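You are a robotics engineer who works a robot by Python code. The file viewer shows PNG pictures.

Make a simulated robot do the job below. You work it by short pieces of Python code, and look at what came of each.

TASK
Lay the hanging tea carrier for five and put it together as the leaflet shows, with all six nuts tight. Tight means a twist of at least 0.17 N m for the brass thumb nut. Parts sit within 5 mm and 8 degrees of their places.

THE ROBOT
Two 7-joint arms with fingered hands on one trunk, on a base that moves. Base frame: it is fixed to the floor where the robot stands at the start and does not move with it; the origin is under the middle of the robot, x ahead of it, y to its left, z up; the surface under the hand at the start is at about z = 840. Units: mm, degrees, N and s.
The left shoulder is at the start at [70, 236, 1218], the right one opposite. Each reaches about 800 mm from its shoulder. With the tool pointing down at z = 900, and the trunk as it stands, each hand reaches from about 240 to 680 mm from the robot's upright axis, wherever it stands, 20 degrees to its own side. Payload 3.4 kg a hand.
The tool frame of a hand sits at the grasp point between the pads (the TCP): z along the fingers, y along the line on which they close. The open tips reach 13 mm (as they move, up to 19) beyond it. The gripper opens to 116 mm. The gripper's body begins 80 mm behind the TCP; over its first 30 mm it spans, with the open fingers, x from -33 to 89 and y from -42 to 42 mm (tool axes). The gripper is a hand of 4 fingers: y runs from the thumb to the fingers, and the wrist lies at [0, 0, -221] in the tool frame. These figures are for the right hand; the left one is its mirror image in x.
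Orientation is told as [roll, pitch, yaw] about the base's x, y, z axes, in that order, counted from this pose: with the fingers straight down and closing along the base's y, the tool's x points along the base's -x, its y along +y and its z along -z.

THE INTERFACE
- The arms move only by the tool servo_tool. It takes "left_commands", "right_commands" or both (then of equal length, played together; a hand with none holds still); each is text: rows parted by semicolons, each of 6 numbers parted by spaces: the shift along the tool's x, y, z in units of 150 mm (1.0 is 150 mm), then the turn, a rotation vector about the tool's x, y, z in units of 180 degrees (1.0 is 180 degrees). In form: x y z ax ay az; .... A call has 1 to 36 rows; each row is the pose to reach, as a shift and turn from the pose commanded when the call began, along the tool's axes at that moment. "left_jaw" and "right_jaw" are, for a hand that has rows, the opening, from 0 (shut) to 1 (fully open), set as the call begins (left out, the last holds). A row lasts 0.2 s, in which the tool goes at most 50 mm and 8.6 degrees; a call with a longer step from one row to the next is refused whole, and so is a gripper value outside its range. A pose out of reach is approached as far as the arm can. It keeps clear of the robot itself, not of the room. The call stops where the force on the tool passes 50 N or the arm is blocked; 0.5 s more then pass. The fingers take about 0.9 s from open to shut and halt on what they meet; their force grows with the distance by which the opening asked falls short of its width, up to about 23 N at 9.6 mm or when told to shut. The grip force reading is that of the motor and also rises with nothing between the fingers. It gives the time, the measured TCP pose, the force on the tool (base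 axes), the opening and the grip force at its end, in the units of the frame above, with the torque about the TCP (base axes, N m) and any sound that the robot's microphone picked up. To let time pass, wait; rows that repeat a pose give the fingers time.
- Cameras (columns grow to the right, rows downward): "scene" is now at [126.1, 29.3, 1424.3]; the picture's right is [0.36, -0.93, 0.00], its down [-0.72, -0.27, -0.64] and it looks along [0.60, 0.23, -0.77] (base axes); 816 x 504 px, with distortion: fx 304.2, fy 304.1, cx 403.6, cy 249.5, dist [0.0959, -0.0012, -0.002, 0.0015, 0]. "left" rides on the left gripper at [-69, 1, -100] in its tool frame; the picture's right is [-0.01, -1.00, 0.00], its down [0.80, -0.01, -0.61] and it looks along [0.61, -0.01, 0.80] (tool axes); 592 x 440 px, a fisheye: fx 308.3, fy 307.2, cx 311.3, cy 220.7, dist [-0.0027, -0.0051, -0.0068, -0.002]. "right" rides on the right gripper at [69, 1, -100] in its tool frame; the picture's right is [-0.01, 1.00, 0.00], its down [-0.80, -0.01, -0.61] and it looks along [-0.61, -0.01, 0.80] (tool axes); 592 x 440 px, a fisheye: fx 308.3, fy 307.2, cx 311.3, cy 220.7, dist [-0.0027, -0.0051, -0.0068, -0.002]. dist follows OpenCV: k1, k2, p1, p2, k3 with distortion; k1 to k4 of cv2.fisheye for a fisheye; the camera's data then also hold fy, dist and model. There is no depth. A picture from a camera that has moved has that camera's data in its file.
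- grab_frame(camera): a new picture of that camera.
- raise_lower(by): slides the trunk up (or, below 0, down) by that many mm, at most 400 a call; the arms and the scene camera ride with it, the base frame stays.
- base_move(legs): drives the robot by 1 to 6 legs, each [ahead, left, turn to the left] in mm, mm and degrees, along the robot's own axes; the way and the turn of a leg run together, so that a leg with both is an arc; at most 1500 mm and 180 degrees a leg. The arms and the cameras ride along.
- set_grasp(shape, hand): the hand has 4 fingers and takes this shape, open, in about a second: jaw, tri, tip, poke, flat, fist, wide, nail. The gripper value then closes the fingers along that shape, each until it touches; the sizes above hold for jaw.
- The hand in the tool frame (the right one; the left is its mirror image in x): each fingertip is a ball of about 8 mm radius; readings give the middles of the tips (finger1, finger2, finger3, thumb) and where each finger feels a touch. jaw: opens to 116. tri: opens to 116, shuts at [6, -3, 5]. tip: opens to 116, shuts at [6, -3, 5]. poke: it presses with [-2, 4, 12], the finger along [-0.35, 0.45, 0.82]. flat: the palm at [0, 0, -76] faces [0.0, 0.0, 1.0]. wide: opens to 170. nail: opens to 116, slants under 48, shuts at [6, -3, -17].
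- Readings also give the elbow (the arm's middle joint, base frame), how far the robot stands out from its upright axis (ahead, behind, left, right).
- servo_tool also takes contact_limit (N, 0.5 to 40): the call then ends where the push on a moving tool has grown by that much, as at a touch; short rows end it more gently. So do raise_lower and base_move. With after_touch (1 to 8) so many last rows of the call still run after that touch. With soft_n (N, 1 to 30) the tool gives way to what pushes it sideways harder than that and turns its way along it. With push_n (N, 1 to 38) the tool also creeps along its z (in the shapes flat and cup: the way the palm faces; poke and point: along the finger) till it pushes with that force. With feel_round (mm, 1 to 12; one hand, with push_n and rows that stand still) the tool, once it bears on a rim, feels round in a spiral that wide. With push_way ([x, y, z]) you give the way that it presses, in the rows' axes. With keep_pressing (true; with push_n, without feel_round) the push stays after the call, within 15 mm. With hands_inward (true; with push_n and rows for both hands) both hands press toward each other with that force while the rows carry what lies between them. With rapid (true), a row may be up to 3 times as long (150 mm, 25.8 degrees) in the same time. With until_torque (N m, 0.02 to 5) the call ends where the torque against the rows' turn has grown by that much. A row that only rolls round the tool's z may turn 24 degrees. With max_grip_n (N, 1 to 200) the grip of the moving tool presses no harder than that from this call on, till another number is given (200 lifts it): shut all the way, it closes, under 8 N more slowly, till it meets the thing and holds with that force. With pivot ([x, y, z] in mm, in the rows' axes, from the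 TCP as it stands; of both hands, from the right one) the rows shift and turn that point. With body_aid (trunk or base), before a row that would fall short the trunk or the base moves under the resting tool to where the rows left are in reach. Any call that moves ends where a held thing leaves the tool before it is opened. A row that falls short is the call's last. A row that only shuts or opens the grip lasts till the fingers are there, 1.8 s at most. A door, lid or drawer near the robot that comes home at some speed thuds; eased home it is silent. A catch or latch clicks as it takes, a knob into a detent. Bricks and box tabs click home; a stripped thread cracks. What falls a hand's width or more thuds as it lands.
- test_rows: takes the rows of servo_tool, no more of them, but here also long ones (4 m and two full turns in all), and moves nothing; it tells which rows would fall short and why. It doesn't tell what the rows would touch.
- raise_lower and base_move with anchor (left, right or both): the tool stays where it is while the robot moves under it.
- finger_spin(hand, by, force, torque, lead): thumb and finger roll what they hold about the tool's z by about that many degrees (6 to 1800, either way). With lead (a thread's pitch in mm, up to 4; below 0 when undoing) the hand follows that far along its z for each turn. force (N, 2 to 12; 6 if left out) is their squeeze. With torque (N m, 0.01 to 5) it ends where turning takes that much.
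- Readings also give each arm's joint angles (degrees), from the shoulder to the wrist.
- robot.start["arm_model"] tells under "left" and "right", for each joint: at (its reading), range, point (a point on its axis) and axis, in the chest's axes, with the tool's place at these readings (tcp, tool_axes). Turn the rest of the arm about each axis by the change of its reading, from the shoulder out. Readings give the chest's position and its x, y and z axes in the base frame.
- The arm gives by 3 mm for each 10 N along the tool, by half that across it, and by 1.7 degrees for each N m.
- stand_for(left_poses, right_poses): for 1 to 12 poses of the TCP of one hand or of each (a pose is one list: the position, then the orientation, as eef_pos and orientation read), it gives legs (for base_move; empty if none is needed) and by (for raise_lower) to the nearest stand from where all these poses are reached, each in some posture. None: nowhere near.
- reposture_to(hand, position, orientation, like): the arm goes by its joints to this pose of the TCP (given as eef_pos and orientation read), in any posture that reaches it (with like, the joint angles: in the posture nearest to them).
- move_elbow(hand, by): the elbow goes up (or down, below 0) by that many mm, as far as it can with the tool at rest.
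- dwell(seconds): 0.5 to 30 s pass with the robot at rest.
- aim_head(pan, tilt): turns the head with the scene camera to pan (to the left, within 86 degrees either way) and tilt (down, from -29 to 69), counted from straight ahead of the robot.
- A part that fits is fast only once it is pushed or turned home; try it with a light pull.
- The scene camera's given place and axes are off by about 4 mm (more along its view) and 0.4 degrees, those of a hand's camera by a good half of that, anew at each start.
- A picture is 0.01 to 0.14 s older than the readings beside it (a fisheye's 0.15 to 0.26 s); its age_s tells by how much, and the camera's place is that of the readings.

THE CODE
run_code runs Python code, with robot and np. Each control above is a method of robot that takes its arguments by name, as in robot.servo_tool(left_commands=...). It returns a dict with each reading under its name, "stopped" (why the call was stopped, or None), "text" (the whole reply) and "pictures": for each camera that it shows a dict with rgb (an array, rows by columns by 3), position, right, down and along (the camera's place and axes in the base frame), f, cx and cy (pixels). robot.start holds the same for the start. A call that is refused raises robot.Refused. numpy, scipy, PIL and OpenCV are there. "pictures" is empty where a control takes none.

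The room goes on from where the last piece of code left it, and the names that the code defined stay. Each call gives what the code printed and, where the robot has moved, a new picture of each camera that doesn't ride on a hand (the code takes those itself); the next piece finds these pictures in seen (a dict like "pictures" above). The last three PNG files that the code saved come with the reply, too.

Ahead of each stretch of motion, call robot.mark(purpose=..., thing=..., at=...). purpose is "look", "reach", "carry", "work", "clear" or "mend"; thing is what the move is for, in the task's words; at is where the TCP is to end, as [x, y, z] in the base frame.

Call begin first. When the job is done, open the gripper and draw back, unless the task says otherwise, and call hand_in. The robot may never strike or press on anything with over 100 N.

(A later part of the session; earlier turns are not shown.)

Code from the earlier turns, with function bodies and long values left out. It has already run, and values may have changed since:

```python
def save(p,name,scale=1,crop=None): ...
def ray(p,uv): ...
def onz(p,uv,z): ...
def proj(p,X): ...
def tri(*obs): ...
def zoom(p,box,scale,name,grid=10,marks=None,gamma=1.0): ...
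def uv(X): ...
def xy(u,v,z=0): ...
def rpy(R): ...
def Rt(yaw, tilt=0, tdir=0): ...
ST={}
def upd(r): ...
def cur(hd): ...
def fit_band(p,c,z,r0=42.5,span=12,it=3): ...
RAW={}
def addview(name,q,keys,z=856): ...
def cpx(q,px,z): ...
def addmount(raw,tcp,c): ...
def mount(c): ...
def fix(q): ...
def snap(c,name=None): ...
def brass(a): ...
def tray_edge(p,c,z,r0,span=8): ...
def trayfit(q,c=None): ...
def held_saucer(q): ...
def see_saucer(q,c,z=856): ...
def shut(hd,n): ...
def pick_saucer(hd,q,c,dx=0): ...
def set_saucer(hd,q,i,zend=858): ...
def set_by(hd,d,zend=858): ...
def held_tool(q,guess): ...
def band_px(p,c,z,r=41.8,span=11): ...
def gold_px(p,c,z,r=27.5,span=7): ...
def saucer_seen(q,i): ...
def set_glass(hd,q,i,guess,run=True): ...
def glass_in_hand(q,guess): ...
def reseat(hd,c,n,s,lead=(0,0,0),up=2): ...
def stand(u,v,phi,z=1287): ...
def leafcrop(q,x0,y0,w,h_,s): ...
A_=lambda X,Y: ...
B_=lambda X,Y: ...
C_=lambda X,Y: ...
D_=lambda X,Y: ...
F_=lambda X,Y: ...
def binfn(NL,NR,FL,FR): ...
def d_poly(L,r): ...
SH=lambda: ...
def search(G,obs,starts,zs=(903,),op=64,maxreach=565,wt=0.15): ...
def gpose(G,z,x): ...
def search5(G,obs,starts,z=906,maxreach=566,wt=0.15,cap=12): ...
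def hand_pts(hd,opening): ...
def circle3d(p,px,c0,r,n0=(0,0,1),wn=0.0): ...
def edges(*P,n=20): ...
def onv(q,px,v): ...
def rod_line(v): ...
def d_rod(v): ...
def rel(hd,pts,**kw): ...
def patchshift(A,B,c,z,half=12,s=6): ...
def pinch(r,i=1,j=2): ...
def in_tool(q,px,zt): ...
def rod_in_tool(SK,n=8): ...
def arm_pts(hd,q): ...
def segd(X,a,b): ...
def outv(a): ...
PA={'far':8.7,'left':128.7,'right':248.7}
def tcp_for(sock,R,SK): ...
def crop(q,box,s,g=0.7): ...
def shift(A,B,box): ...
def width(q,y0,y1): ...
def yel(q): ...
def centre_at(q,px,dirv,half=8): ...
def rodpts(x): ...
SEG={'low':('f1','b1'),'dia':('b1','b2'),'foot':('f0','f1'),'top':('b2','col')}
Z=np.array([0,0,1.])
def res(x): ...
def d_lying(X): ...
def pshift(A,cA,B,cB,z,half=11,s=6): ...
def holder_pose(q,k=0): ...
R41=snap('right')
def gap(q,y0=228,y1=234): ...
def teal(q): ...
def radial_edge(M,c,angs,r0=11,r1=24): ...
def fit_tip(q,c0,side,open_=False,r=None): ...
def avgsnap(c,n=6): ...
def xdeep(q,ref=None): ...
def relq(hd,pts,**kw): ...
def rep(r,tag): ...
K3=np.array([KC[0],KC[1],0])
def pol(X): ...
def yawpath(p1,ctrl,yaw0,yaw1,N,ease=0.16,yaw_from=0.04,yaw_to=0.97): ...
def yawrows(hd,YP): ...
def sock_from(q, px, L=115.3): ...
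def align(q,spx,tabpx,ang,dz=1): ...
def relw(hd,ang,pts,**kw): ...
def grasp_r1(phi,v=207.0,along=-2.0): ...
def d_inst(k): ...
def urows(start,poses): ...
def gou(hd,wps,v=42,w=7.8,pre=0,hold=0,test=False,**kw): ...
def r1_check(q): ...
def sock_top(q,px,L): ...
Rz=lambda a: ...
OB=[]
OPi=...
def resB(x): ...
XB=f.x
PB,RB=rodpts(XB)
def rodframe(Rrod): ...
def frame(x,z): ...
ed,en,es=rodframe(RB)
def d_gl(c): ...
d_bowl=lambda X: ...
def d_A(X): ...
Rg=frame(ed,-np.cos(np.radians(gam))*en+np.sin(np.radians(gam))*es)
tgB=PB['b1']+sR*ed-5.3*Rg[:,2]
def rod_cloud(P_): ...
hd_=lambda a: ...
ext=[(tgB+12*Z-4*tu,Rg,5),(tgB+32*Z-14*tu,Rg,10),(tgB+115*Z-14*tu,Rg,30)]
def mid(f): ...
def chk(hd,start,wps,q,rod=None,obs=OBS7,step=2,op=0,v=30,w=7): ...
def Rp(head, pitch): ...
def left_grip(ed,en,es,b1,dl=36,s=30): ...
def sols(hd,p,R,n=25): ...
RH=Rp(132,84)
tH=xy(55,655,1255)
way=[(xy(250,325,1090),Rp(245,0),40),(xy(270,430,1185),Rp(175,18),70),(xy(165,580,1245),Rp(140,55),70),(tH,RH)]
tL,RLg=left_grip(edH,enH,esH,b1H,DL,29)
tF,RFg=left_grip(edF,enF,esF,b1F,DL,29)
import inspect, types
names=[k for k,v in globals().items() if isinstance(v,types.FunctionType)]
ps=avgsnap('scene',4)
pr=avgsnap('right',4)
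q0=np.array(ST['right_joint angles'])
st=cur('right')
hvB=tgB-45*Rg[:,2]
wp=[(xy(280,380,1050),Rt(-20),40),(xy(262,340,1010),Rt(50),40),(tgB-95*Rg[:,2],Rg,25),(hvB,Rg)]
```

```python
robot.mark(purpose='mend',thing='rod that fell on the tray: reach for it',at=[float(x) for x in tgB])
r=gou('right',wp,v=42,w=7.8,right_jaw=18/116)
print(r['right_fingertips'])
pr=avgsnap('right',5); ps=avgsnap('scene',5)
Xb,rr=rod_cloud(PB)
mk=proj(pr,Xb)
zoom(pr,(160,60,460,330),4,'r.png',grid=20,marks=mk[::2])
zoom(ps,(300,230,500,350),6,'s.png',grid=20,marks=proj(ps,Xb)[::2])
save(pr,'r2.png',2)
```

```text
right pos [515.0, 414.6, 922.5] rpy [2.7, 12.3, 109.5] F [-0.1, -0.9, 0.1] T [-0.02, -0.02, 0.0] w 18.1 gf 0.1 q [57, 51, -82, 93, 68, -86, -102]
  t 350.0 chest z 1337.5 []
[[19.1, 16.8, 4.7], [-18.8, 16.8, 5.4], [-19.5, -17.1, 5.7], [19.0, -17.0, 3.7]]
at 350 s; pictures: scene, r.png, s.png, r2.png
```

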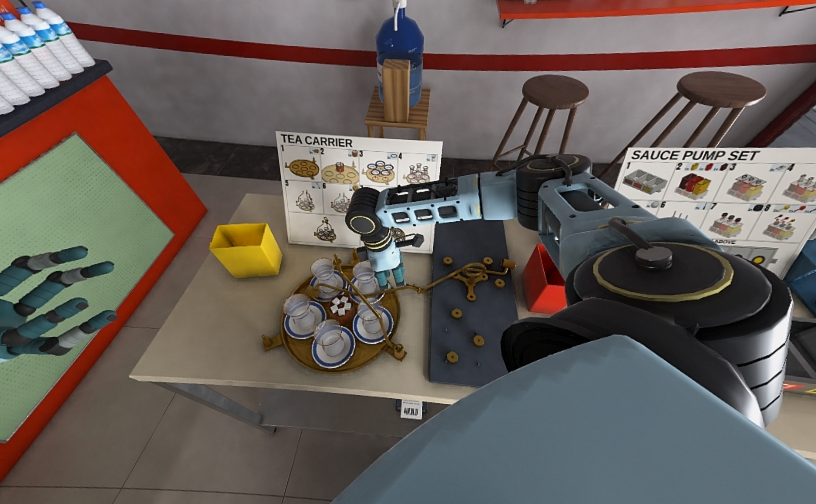

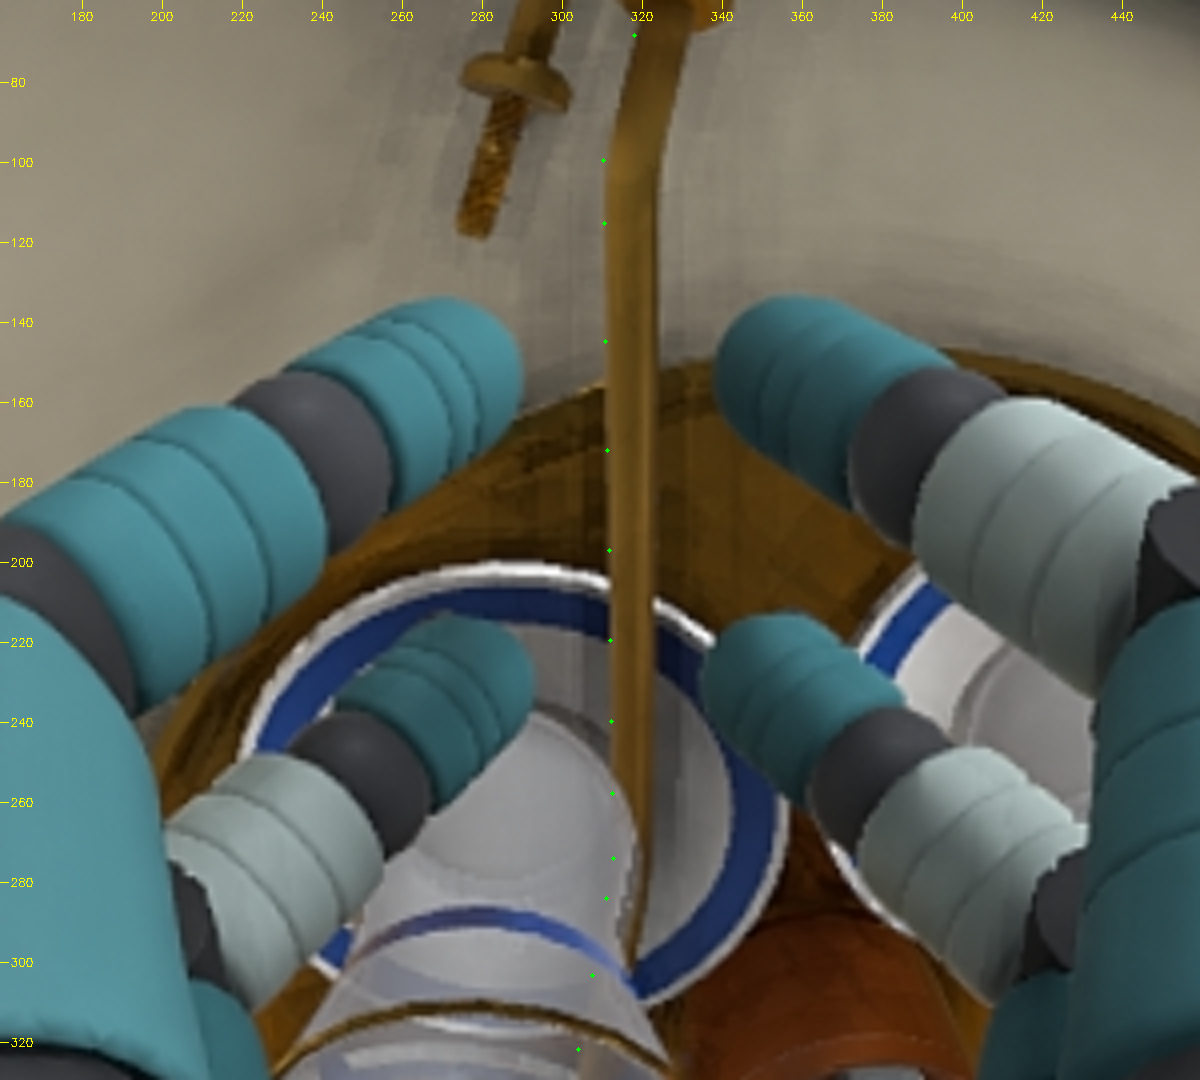

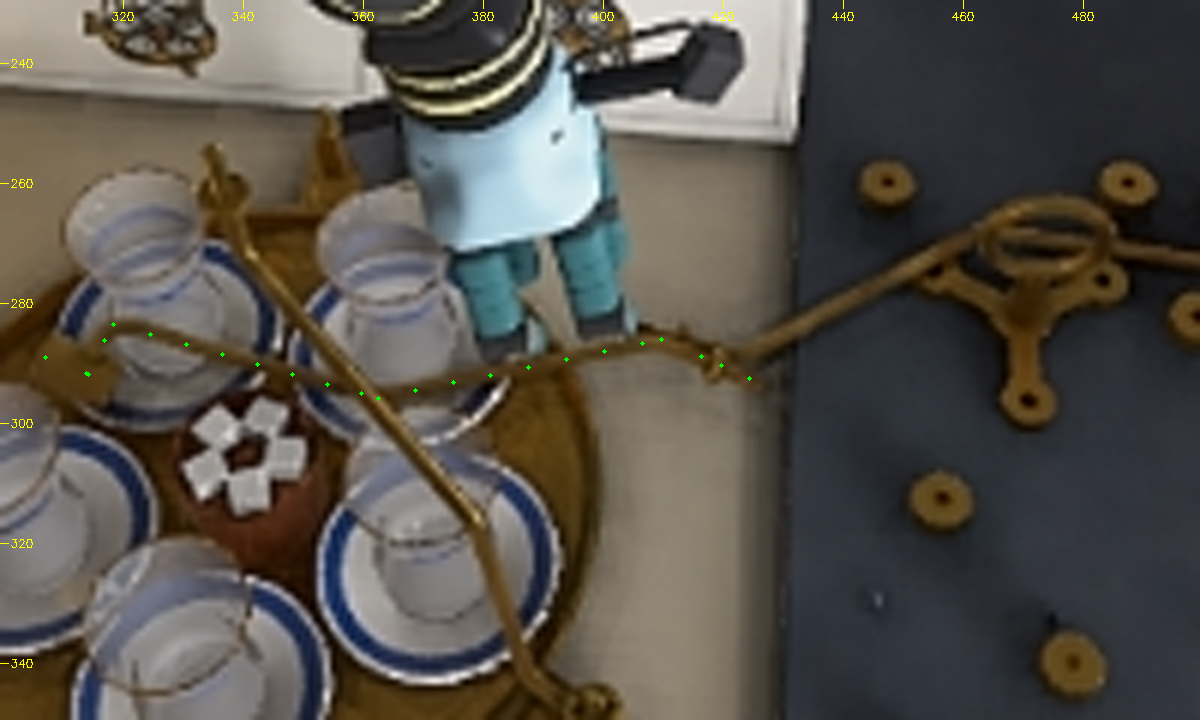

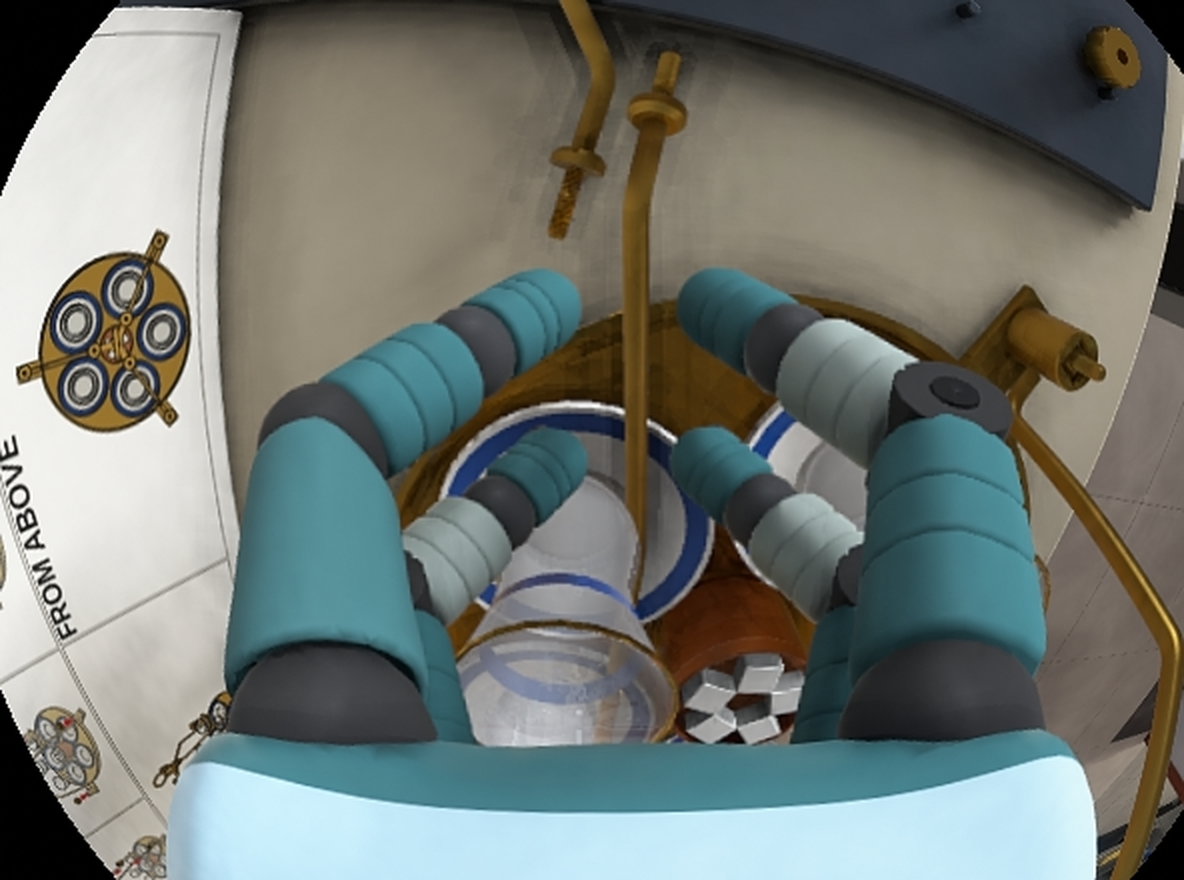

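```python
RAW['hvB']=pr; RAW['hvBs']=ps
print(list(RAW.keys())[-12:]); print(XB)
zoom(pr,(260,10,380,130),9,'r.png',grid=10,marks=proj(pr,np.array([PB[k] for k in('b2','col','tip')])))
```

```text
['R19', 'R20', 'S15', 'R21', 'R22', 'R23', 'R24', 'S16', 'S_now', 'R_now', 'hvB', 'hvBs']
[458.8 625.  879.3   1.8  -1.1   0.7  29.6  17.7  45.  130.  130.6 219.8 249.  270.3  27.6]
at 350 s; pictures: r.png
```

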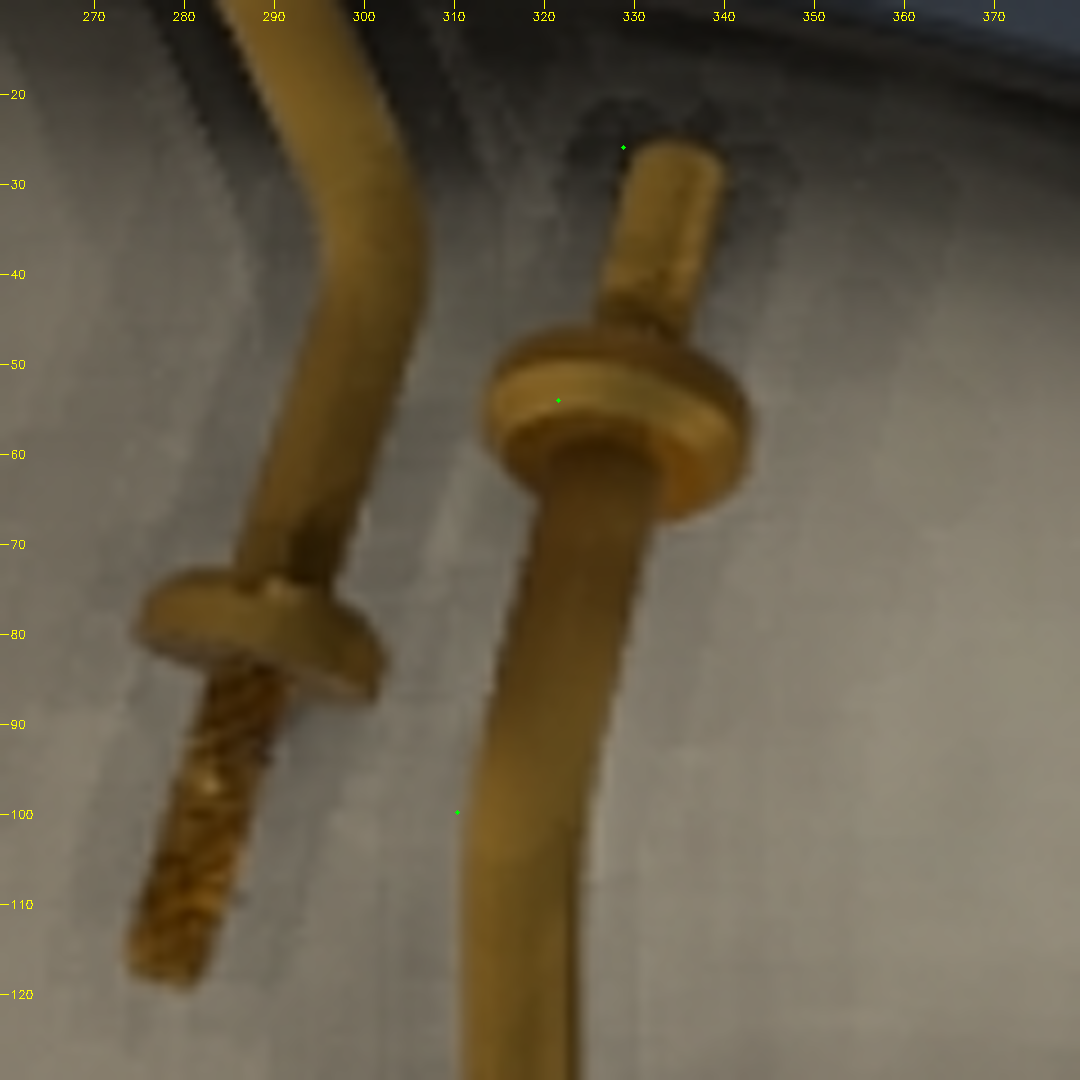

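```python
p0=RAW['R_now']; print(p0['tcp'][0],p0['position'],pr['position'])
zoom(p0,(240,130,330,230),11,'a.png',grid=10,marks=proj(p0,np.array([PB[k] for k in('b2','col','tip')])))
zoom(p0,(150,190,400,330),5,'b.png',grid=20)
zoom(pr,(400,0,592,230),5,'c.png',grid=20)
```

```text
[ 804.4  185.9 1036. ] [ 871.6  195.6 1137.3] [ 534.5  373.6 1035.7]
at 350 s; pictures: a.png, b.png, c.png
```

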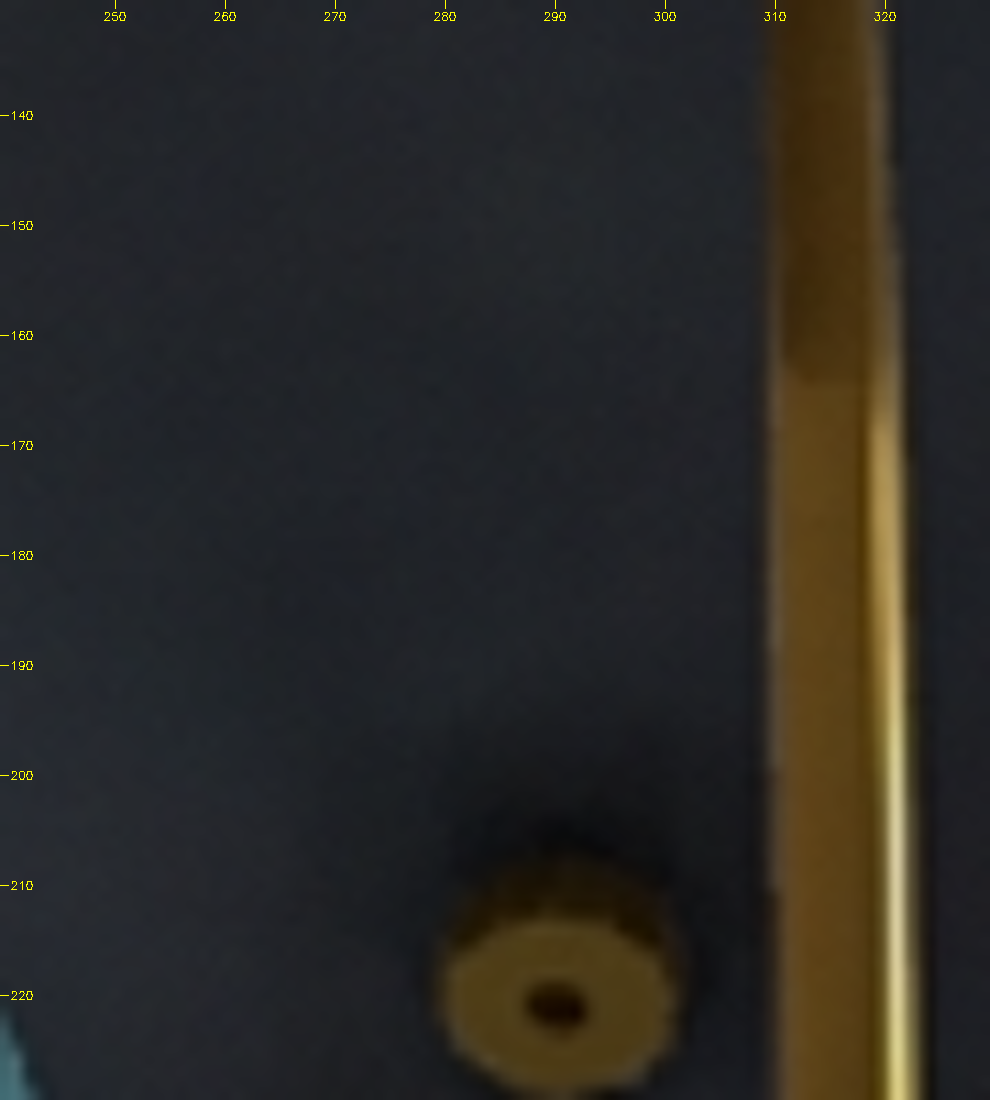

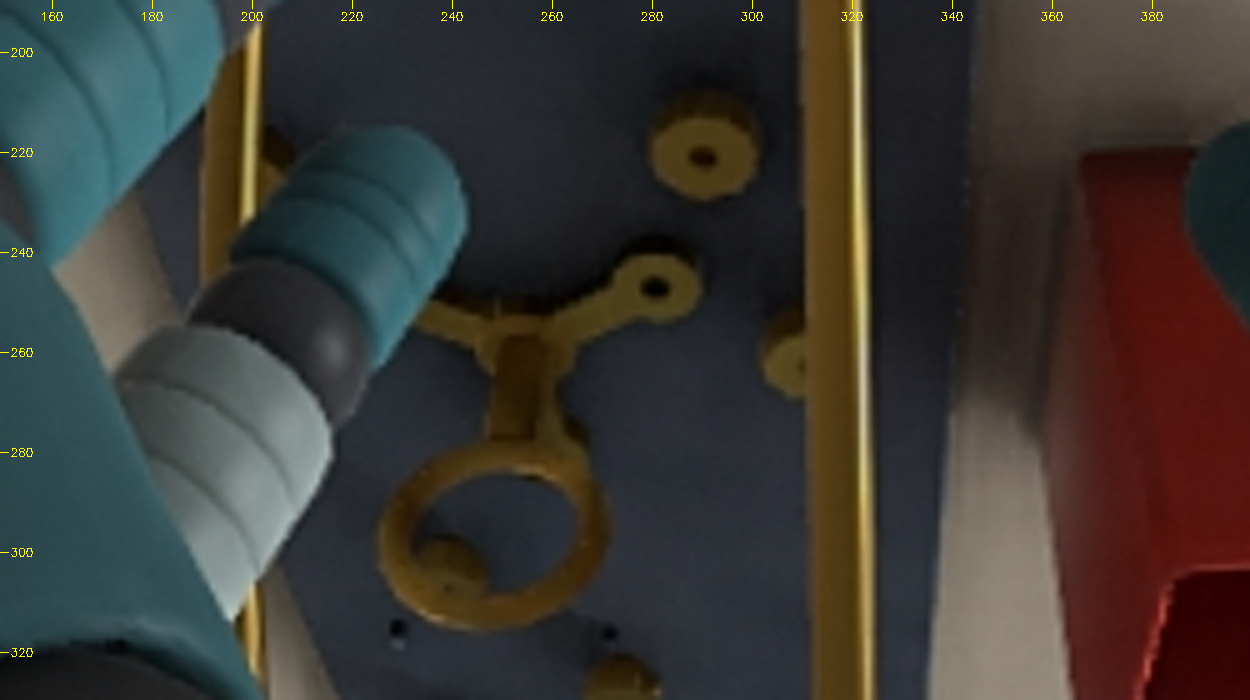

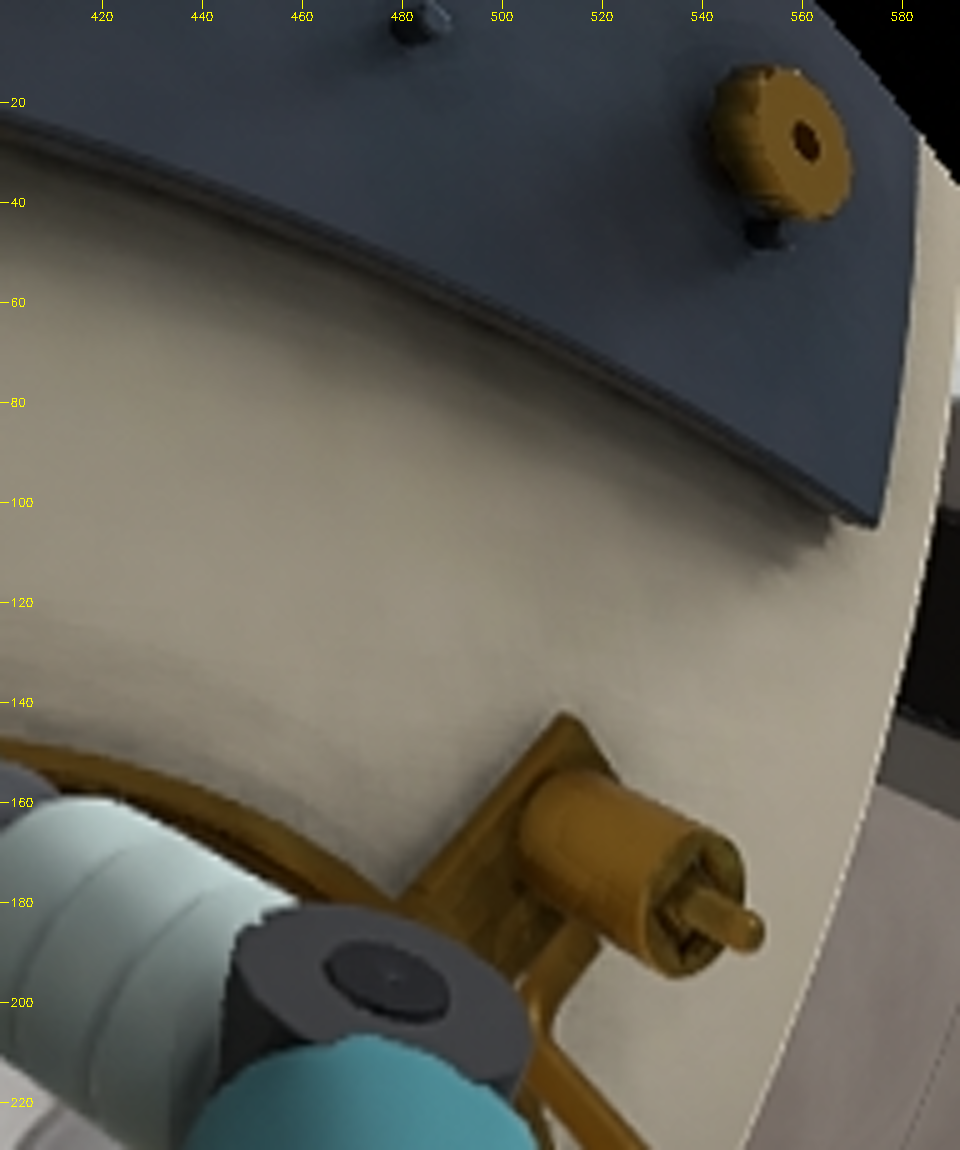

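```python
seen_=[]
for q,s_,c in OB+OPi:
    if not any(q is z for z in seen_): seen_.append(q)
for i,q in enumerate(seen_): print(i,q['cam'],np.round(uv(q['position'])),[(k,np.round(c,1).tolist()) for z,k,c in OPi if z is q],sum(1 for z,k,c in OB if z is q))
print(SEG)
p0=[q for q in seen_ if q['cam']=='right'][-1]
zoom(p0,(240,130,330,230),11,'a.png',grid=10,marks=proj(p0,np.array([PB[k] for k in('b2','col','tip')])))
zoom(p0,(150,190,400,330),5,'b.png',grid=20)
```

```text
0 right [ 164.  614. 1225.] [('sb', [351.3, 76.5]), ('col', [352.5, 255.0])] 8
1 right [ 288.  486. 1176.] [('col', [281, 206]), ('tip', [281.3, 213.3])] 8
2 scene [-160.  280. 1541.] [('col', [419.0, 290.3]), ('tip', [426.0, 293.8]), ('sb', [307.5, 289.0]), ('st', [317, 293])] 9
3 right [ 114.  660. 1146.] [('sb', [462.0, 163.5])] 0
{'low': ('f1', 'b1'), 'dia': ('b1', 'b2'), 'foot': ('f0', 'f1'), 'top': ('b2', 'col')}
at 350 s; pictures: a.png, b.png
```

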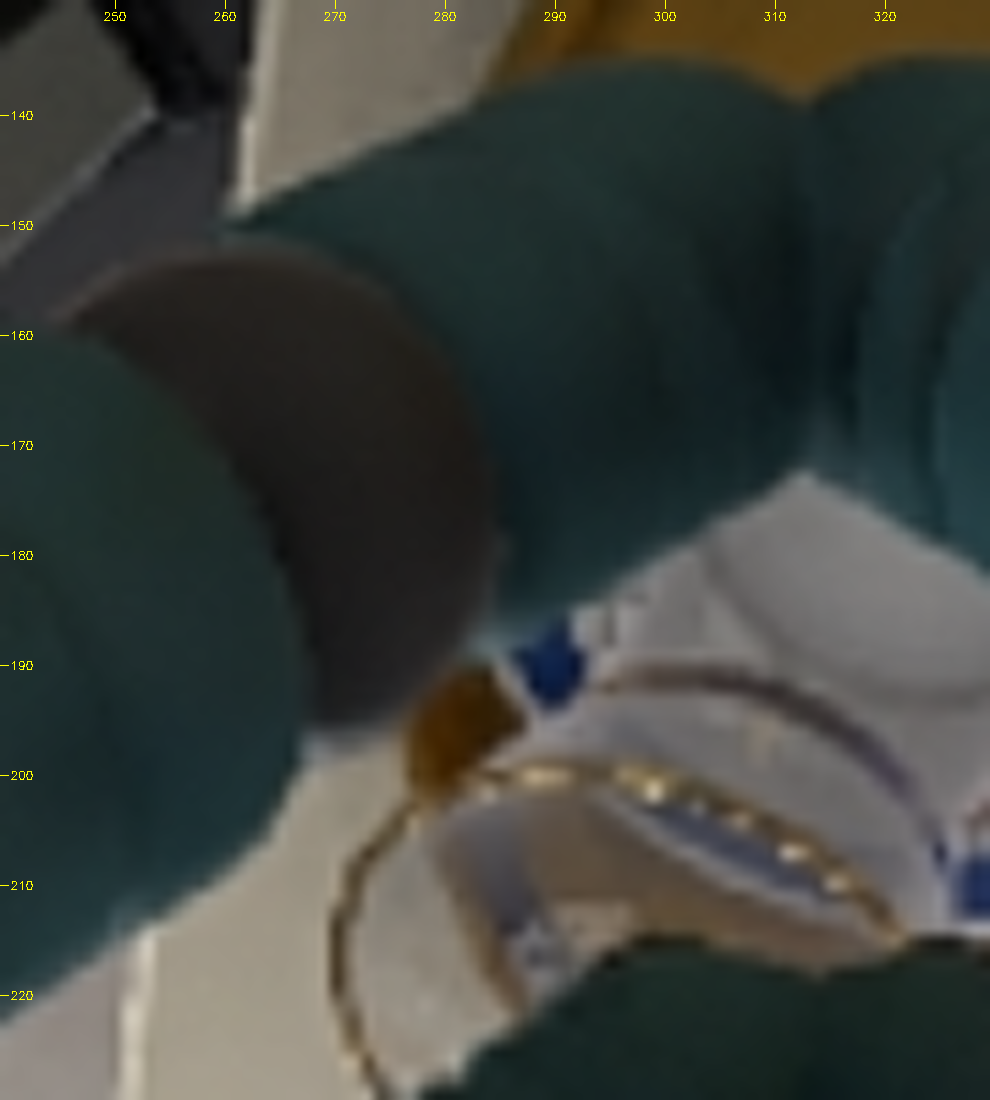

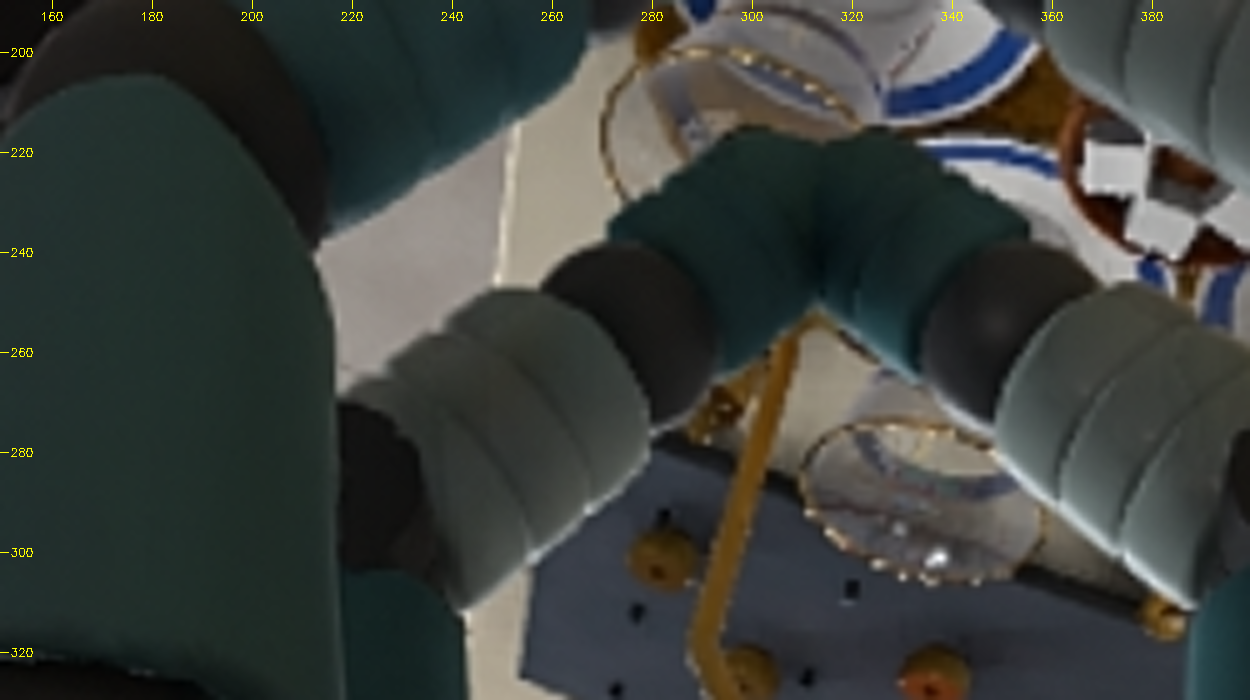

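```python
p0=seen_[1]
zoom(p0,(240,130,330,230),11,'a.png',grid=10,marks=proj(p0,np.array([PB[k] for k in('b2','col','tip')])))
print('colB',[(np.round(uv(x),1),e) for x,e in [tri((p0,(280.8,205.5)),(pr,(328.3,56.3)))]],uv(PB['col']))
print('colA',[(np.round(uv(x),1),e) for x,e in [tri((p0,(293.2,186.5)),(pr,(288.5,80.3)))]])
print('tipA',[(np.round(uv(x),1),e) for x,e in [tri((p0,(293.7,173.5)),(pr,(278,117.5)))]])
print('nA',uv(onz(pr,(560.7,28),867.5)),uv(np.array([381.5,250.8,867.5])))
for nm,q in(('p0',p0),('pr',pr),('ps',ps)):
    print(nm, np.round(proj(q,np.array([[381.5,250.8,867.5],[487.1,254.1,867.5],xy(344,202.4,867.5),K3+175*outv(PA['right'])+892*Z])),1).tolist())
```

```text
colB [(array([238.5, 274.2, 867.9]), array([2.4, 2.4]))] [239.7 273.8 866.7]
colA [(array([255.7, 290.8, 851.6]), array([0.9, 0.9]))]
tipA [(array([258. , 313. , 858.8]), array([1.2, 1.2]))]
nA [ 78.9 192.5 867.5] [ 80.8 193.8 867.5]
p0 [[181.0, 254.3], [249.6, 259.7], [361.9, 245.9], [149.4, 199.0]]
pr [[559.0, 28.2], [438.4, -54.8], [165.9, -64.1], [549.8, 184.3]]
ps [[452.2, 356.5], [456.6, 312.8], [448.0, 259.4], [399.6, 346.3]]
at 350 s; pictures: a.png
```

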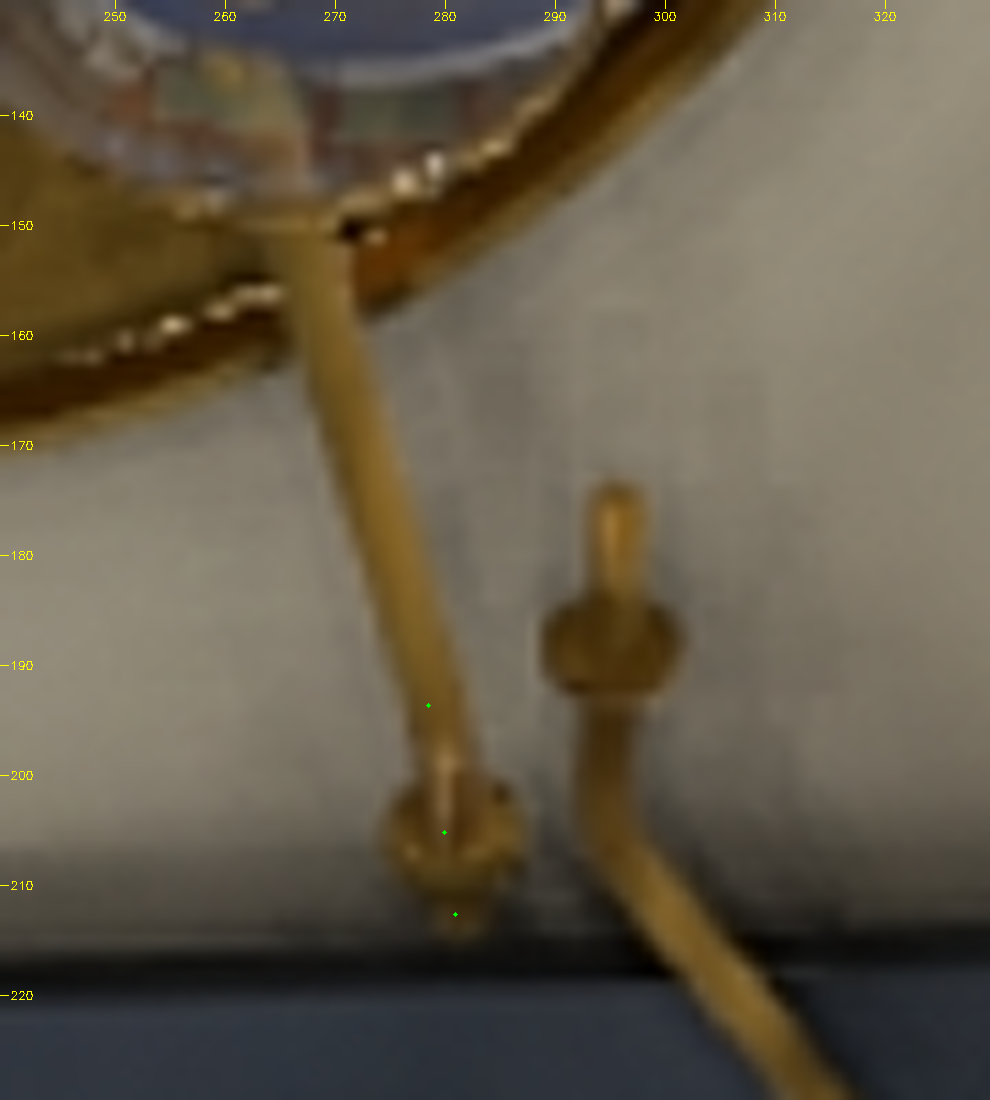

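```python
def rod_row(q,y,x0,hw=14,dy=2):
    a=np.asarray(q['rgb']).astype(float)[y-dy:y+dy+1,int(x0)-hw:int(x0)+hw+1].mean(0)
    s=a[:,2]  # blue channel: brass is low
    bgL=s[:3].mean(); bgR=s[-3:].mean(); m=s[hw-3:hw+4].mean()
    fl=np.clip((bgL-s[:hw])/(bgL-s[hw-4:hw-1].mean()),0,1).sum(); fr=np.clip((bgR-s[hw:])/(bgR-s[hw+1:hw+4].mean()),0,1).sum()
    l=int(x0)-0.5-fl; r_=int(x0)-0.5+fr
    return (l+r_)/2,r_-l
pc,Rc=cur('right')
Xt=(np.array([PB['b1'],PB['b2']])-pc)@Rc; print('model in tool',np.round(Xt,1))
for y in (108,116,124,132,140,148,215,225,232):
    c,w_=rod_row(pr,y,317,hw=13)
    P=in_tool(pr,(c,y),51.0); d=np.linalg.norm(pc+Rc@P-pr['position'])
    th=np.arccos(np.clip(np.asarray(ray(pr,(c,y))).reshape(3)@pr['along'],-1,1))
    print(y,round(c,2),round(w_,2),np.round(P,1),'dia',round(w_/pr['f']*np.sin(th)/max(th,1e-6)*d,2))
T=np.array(r['right_fingertips']); print(np.round(proj(pr,pc+T@Rc.T),1))
print('saucer',np.round(uv(see_saucer(pr,xy(238.6,411.9,856))),1) if fit_band(pr,xy(238.6,411.9,856),856) else None)
```

```text
model in tool [[-96.    0.2  49.3]
 [ 28.1  -0.3  49.2]]
108 317.66 13.29 [23.1  3.4 51. ] dia 6.69
116 317.57 12.84 [18.8  3.3 51. ] dia 6.53
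124 317.6 12.87 [14.4  3.3 51. ] dia 6.62
132 317.59 12.74 [ 9.9  3.3 51. ] dia 6.64
140 317.59 12.34 [ 5.3  3.3 51. ] dia 6.51
148 317.68 12.37 [ 0.6  3.4 51. ] dia 6.62
215 317.86 16.21 [-44.2   3.6  51. ] dia 9.94
225 317.86 13.57 [-52.1   3.6  51. ] dia 8.54
232 316.92 11.68 [-57.8   3.   51. ] dia 7.48
[[355.9 153.1]
 [349.6 229.6]
 [274.2 231. ]
 [266.1 155.3]]
saucer [239.2 410.5 861.3]
at 350 s; pictures: none, as the robot has not moved
```

```python
def dia_at(q,X,hw=13,dy=1):
    px=proj(q,X)[0]; c,w_=rod_row(q,int(round(px[1])),px[0],hw=hw,dy=dy); c,w_=rod_row(q,int(round(px[1])),round(c),hw=hw,dy=dy)
    a=np.asarray(ray(q,(c-w_/2,px[1]))).reshape(3); b=np.asarray(ray(q,(c+w_/2,px[1]))).reshape(3)
    return np.round(px,1),round(c,1),round(w_,2),round(np.arccos(a@b)*np.linalg.norm(X-q['position']),2)
for s_ in (95,100,105,110,115):
    print('hover',s_,dia_at(pr,PB['b1']+s_*ed),'p0',dia_at(p0,PB['b1']+s_*ed,hw=9))
save(R41,'a.png',2)
```

```text
hover 95 (array([311.3, 151.8]), np.float64(307.3), np.float64(9.55), np.float64(5.09)) p0 (array([271.3, 169.8]), np.float64(271.4), np.float64(7.15), np.float64(7.96))
hover 100 (array([311.2, 143.3]), np.float64(308.4), np.float64(8.98), np.float64(4.72)) p0 (array([272.5, 174. ]), np.float64(272.4), np.float64(7.68), np.float64(8.6))
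hover 105 (array([311.1, 134.5]), np.float64(307.6), np.float64(9.08), np.float64(4.7)) p0 (array([273.7, 178.1]), np.float64(273.4), np.float64(8.27), np.float64(9.3))
hover 110 (array([310.9, 125.6]), np.float64(307.3), np.float64(8.67), np.float64(4.43)) p0 (array([275. , 182.2]), np.float64(274.0), np.float64(9.35), np.float64(10.55))
hover 115 (array([310.8, 116.5]), np.float64(306.3), np.float64(10.35), np.float64(5.22)) p0 (array([276.2, 186.2]), np.float64(276.1), np.float64(7.96), np.float64(9.02))
at 350 s; pictures: a.png
```

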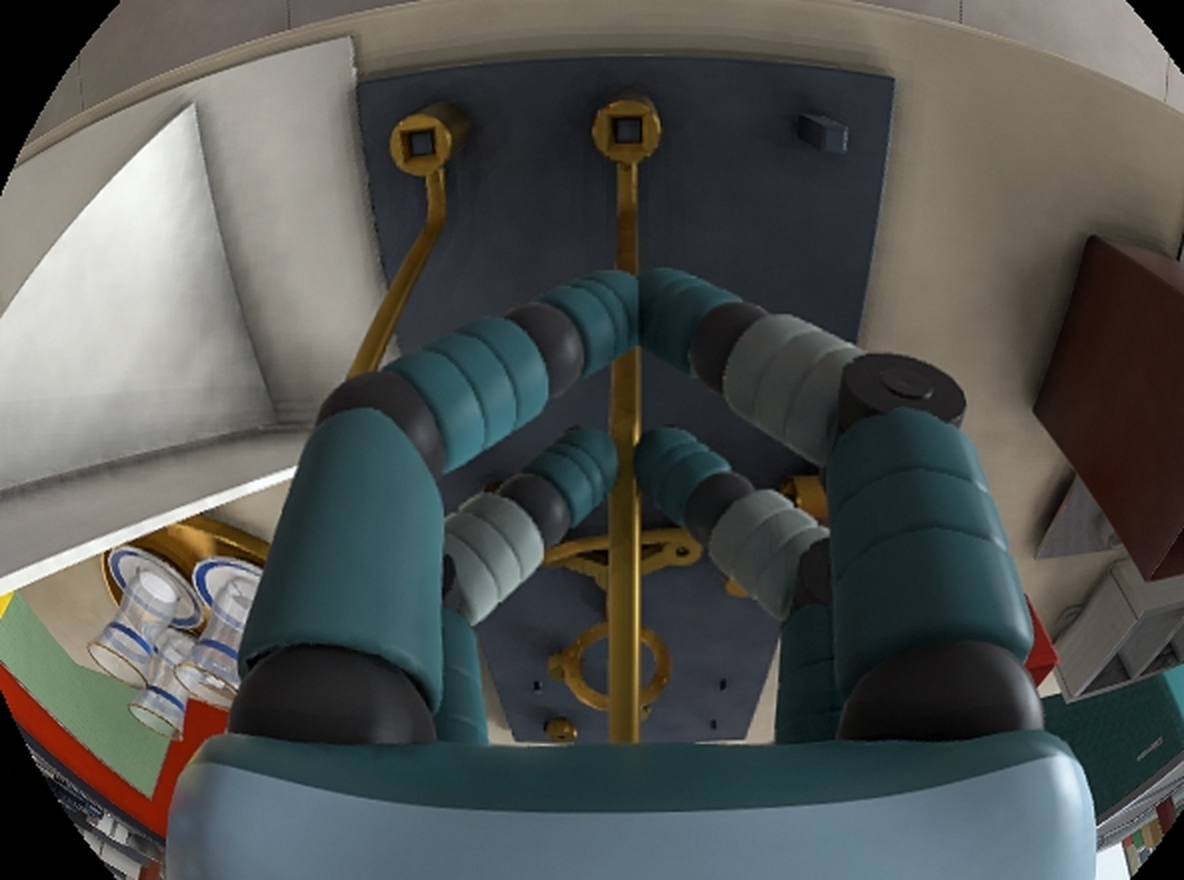

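```python
a=np.asarray(R41['rgb']).astype(float)
for y in (252,256,260,264):
    s=(a[y-1:y+2,296:330,0]-a[y-1:y+2,296:330,2]).mean(0); print(y,np.round(s).astype(int).tolist())
a=np.asarray(pr['rgb']).astype(float)
for y in (112,124,136):
    s=(a[y-2:y+3,304:332,0]-a[y-2:y+3,304:332,2]).mean(0); print(y,np.round(s).astype(int).tolist()); print('   ',np.round(a[y-2:y+3,304:332,2].mean(0)).astype(int).tolist())
zoom(R41,(290,235,340,285),16,'a.png',grid=5)
zoom(pr,(290,100,340,150),16,'b.png',grid=5)
```

```text
252 [-35, -30, -26, -20, -16, -12, -8, 0, 15, 31, 42, 45, 44, 42, 41, 39, 39, 40, 42, 45, 53, 62, 62, 49, 27, 7, -3, -5, -4, -5, -7, -9, -12, -13]
256 [-13, -10, -9, -8, -9, -9, -7, 0, 16, 32, 43, 47, 46, 43, 42, 40, 39, 39, 40, 46, 55, 67, 70, 55, 30, 9, -1, -3, -3, -3, -3, -3, -3, -4]
260 [-8, -8, -8, -8, -8, -7, -6, 1, 16, 33, 44, 47, 46, 43, 42, 39, 38, 39, 40, 47, 60, 76, 81, 65, 35, 11, 1, -3, -2, -3, -3, -3, -2, -2]
264 [-7, -7, -7, -6, -7, -6, -4, 4, 21, 38, 47, 49, 46, 43, 42, 40, 39, 39, 41, 48, 63, 81, 88, 71, 42, 17, 9, 9, 9, 11, 13, 15, 16, 17]
112 [20, 20, 20, 20, 20, 23, 35, 56, 74, 82, 82, 79, 76, 74, 72, 70, 70, 70, 65, 54, 39, 28, 24, 23, 23, 23, 23, 24]
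    [97, 94, 94, 95, 97, 96, 90, 60, 40, 30, 29, 27, 26, 26, 23, 24, 26, 28, 29, 21, 64, 97, 111, 111, 109, 109, 110, 113]
124 [20, 20, 20, 20, 20, 23, 36, 55, 73, 80, 81, 78, 74, 71, 69, 70, 71, 71, 66, 54, 38, 27, 23, 22, 22, 22, 22, 23]
    [95, 93, 95, 96, 98, 97, 91, 63, 41, 31, 29, 27, 25, 23, 21, 22, 26, 29, 29, 18, 58, 96, 106, 108, 107, 107, 105, 112]
136 [21, 21, 22, 21, 21, 23, 32, 48, 65, 75, 78, 75, 70, 67, 66, 68, 71, 72, 66, 52, 37, 26, 21, 20, 20, 20, 21, 22]
    [94, 94, 95, 95, 96, 95, 90, 69, 45, 30, 30, 26, 23, 21, 20, 20, 27, 31, 30, 19, 51, 93, 96, 95, 94, 93, 92, 96]
at 350 s; pictures: a.png, b.png
```

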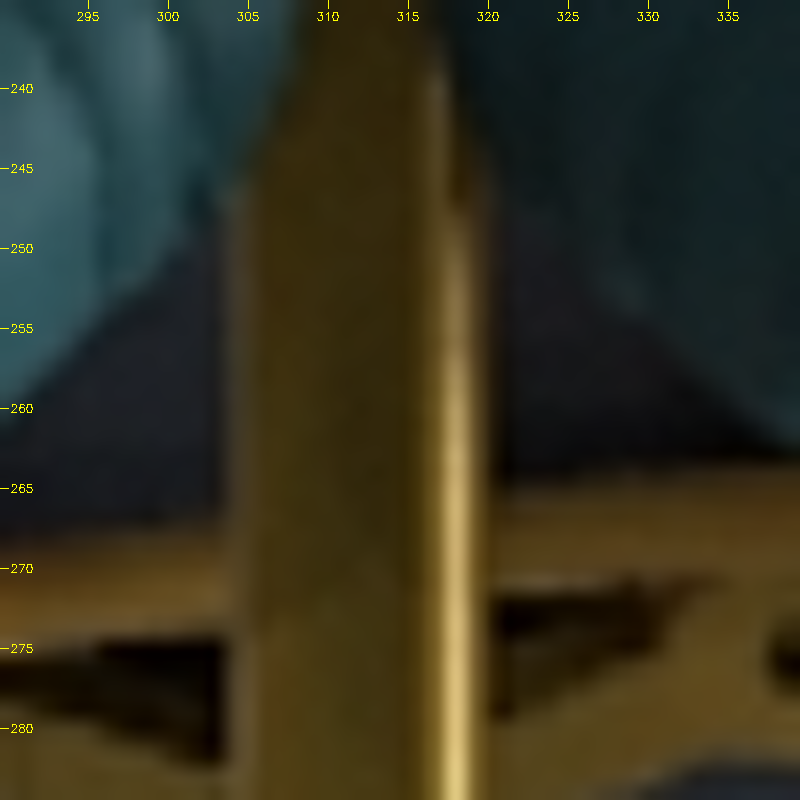

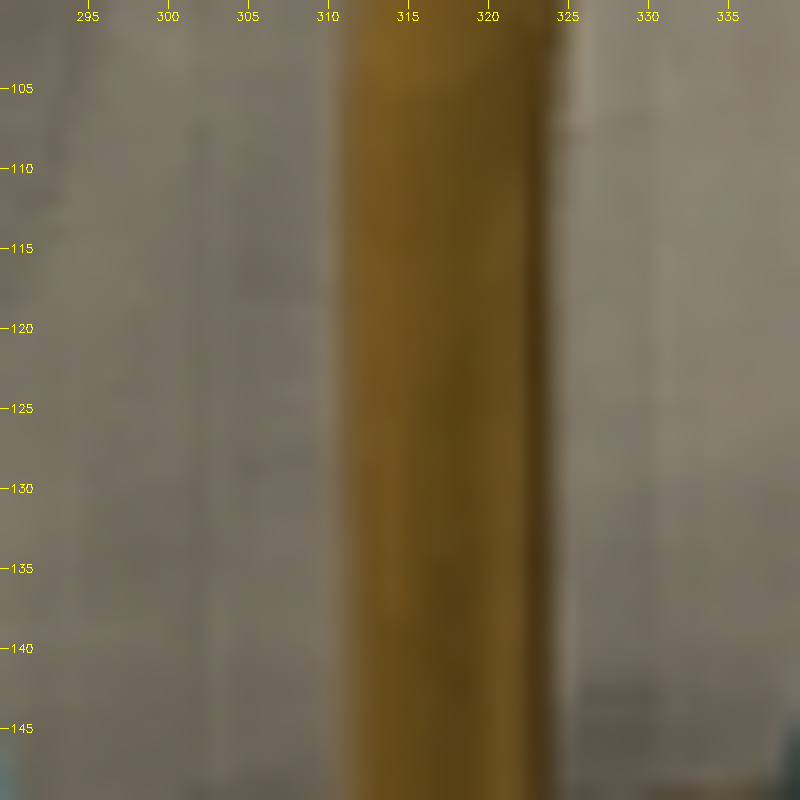

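```python
robot.mark(purpose='mend',thing='rod that fell on the tray: grasp it',at=[float(x) for x in pc+Rc@np.array([0,1.6,43.4])])
zs=[5,11,17,23,29,34,38,41,43.4]
r=rel('right',[(0,1.6*min(1,z/20),z) for z in zs],contact_limit=3)
print(r['stopped'])
if not r['stopped']:
    q1=avgsnap('right',3)
    r=shut('right',3); print(r.get('right_touch'))
    q2=avgsnap('right',3)
    zoom(q1,(220,60,410,300),4,'a.png',grid=20); zoom(q2,(220,60,410,300),4,'b.png',grid=20)
    for y in (20,30,40,): pass
```

```text
right pos [515.0, 405.3, 883.0] rpy [2.7, 12.3, 109.5] F [-0.1, -1.1, -0.2] T [0.03, 0.01, -0.02] w 18.1 gf 0.2 q [54, 50, -83, 88, 66, -81, -104]
  t 352.4 chest z 1337.5 []
None
right pos [515.1, 405.3, 883.0] rpy [2.7, 12.3, 109.5] F [-0.1, 1.0, 0.1] T [-0.05, 0.0, 0.01] w 4.2 gf 2.8 q [54, 50, -83, 88, 66, -81, -104]
  t 353.6 chest z 1337.5 ['right_touch: [[17.8, 2.4, 6.6], [-19.2, 3.4, 6.2], [-19.0, -3.3, 5.3], [18.7, -4.1, 6.7]]']
  tips [[19.7, 8.9, 4.9], [-18.8, 8.9, 5.0], [-18.8, -8.5, 3.6], [18.4, -8.5, 3.5]]
[[17.8, 2.4, 6.6], [-19.2, 3.4, 6.2], [-19.0, -3.3, 5.3], [18.7, -4.1, 6.7]]
at 354 s; pictures: scene, a.png, b.png
```

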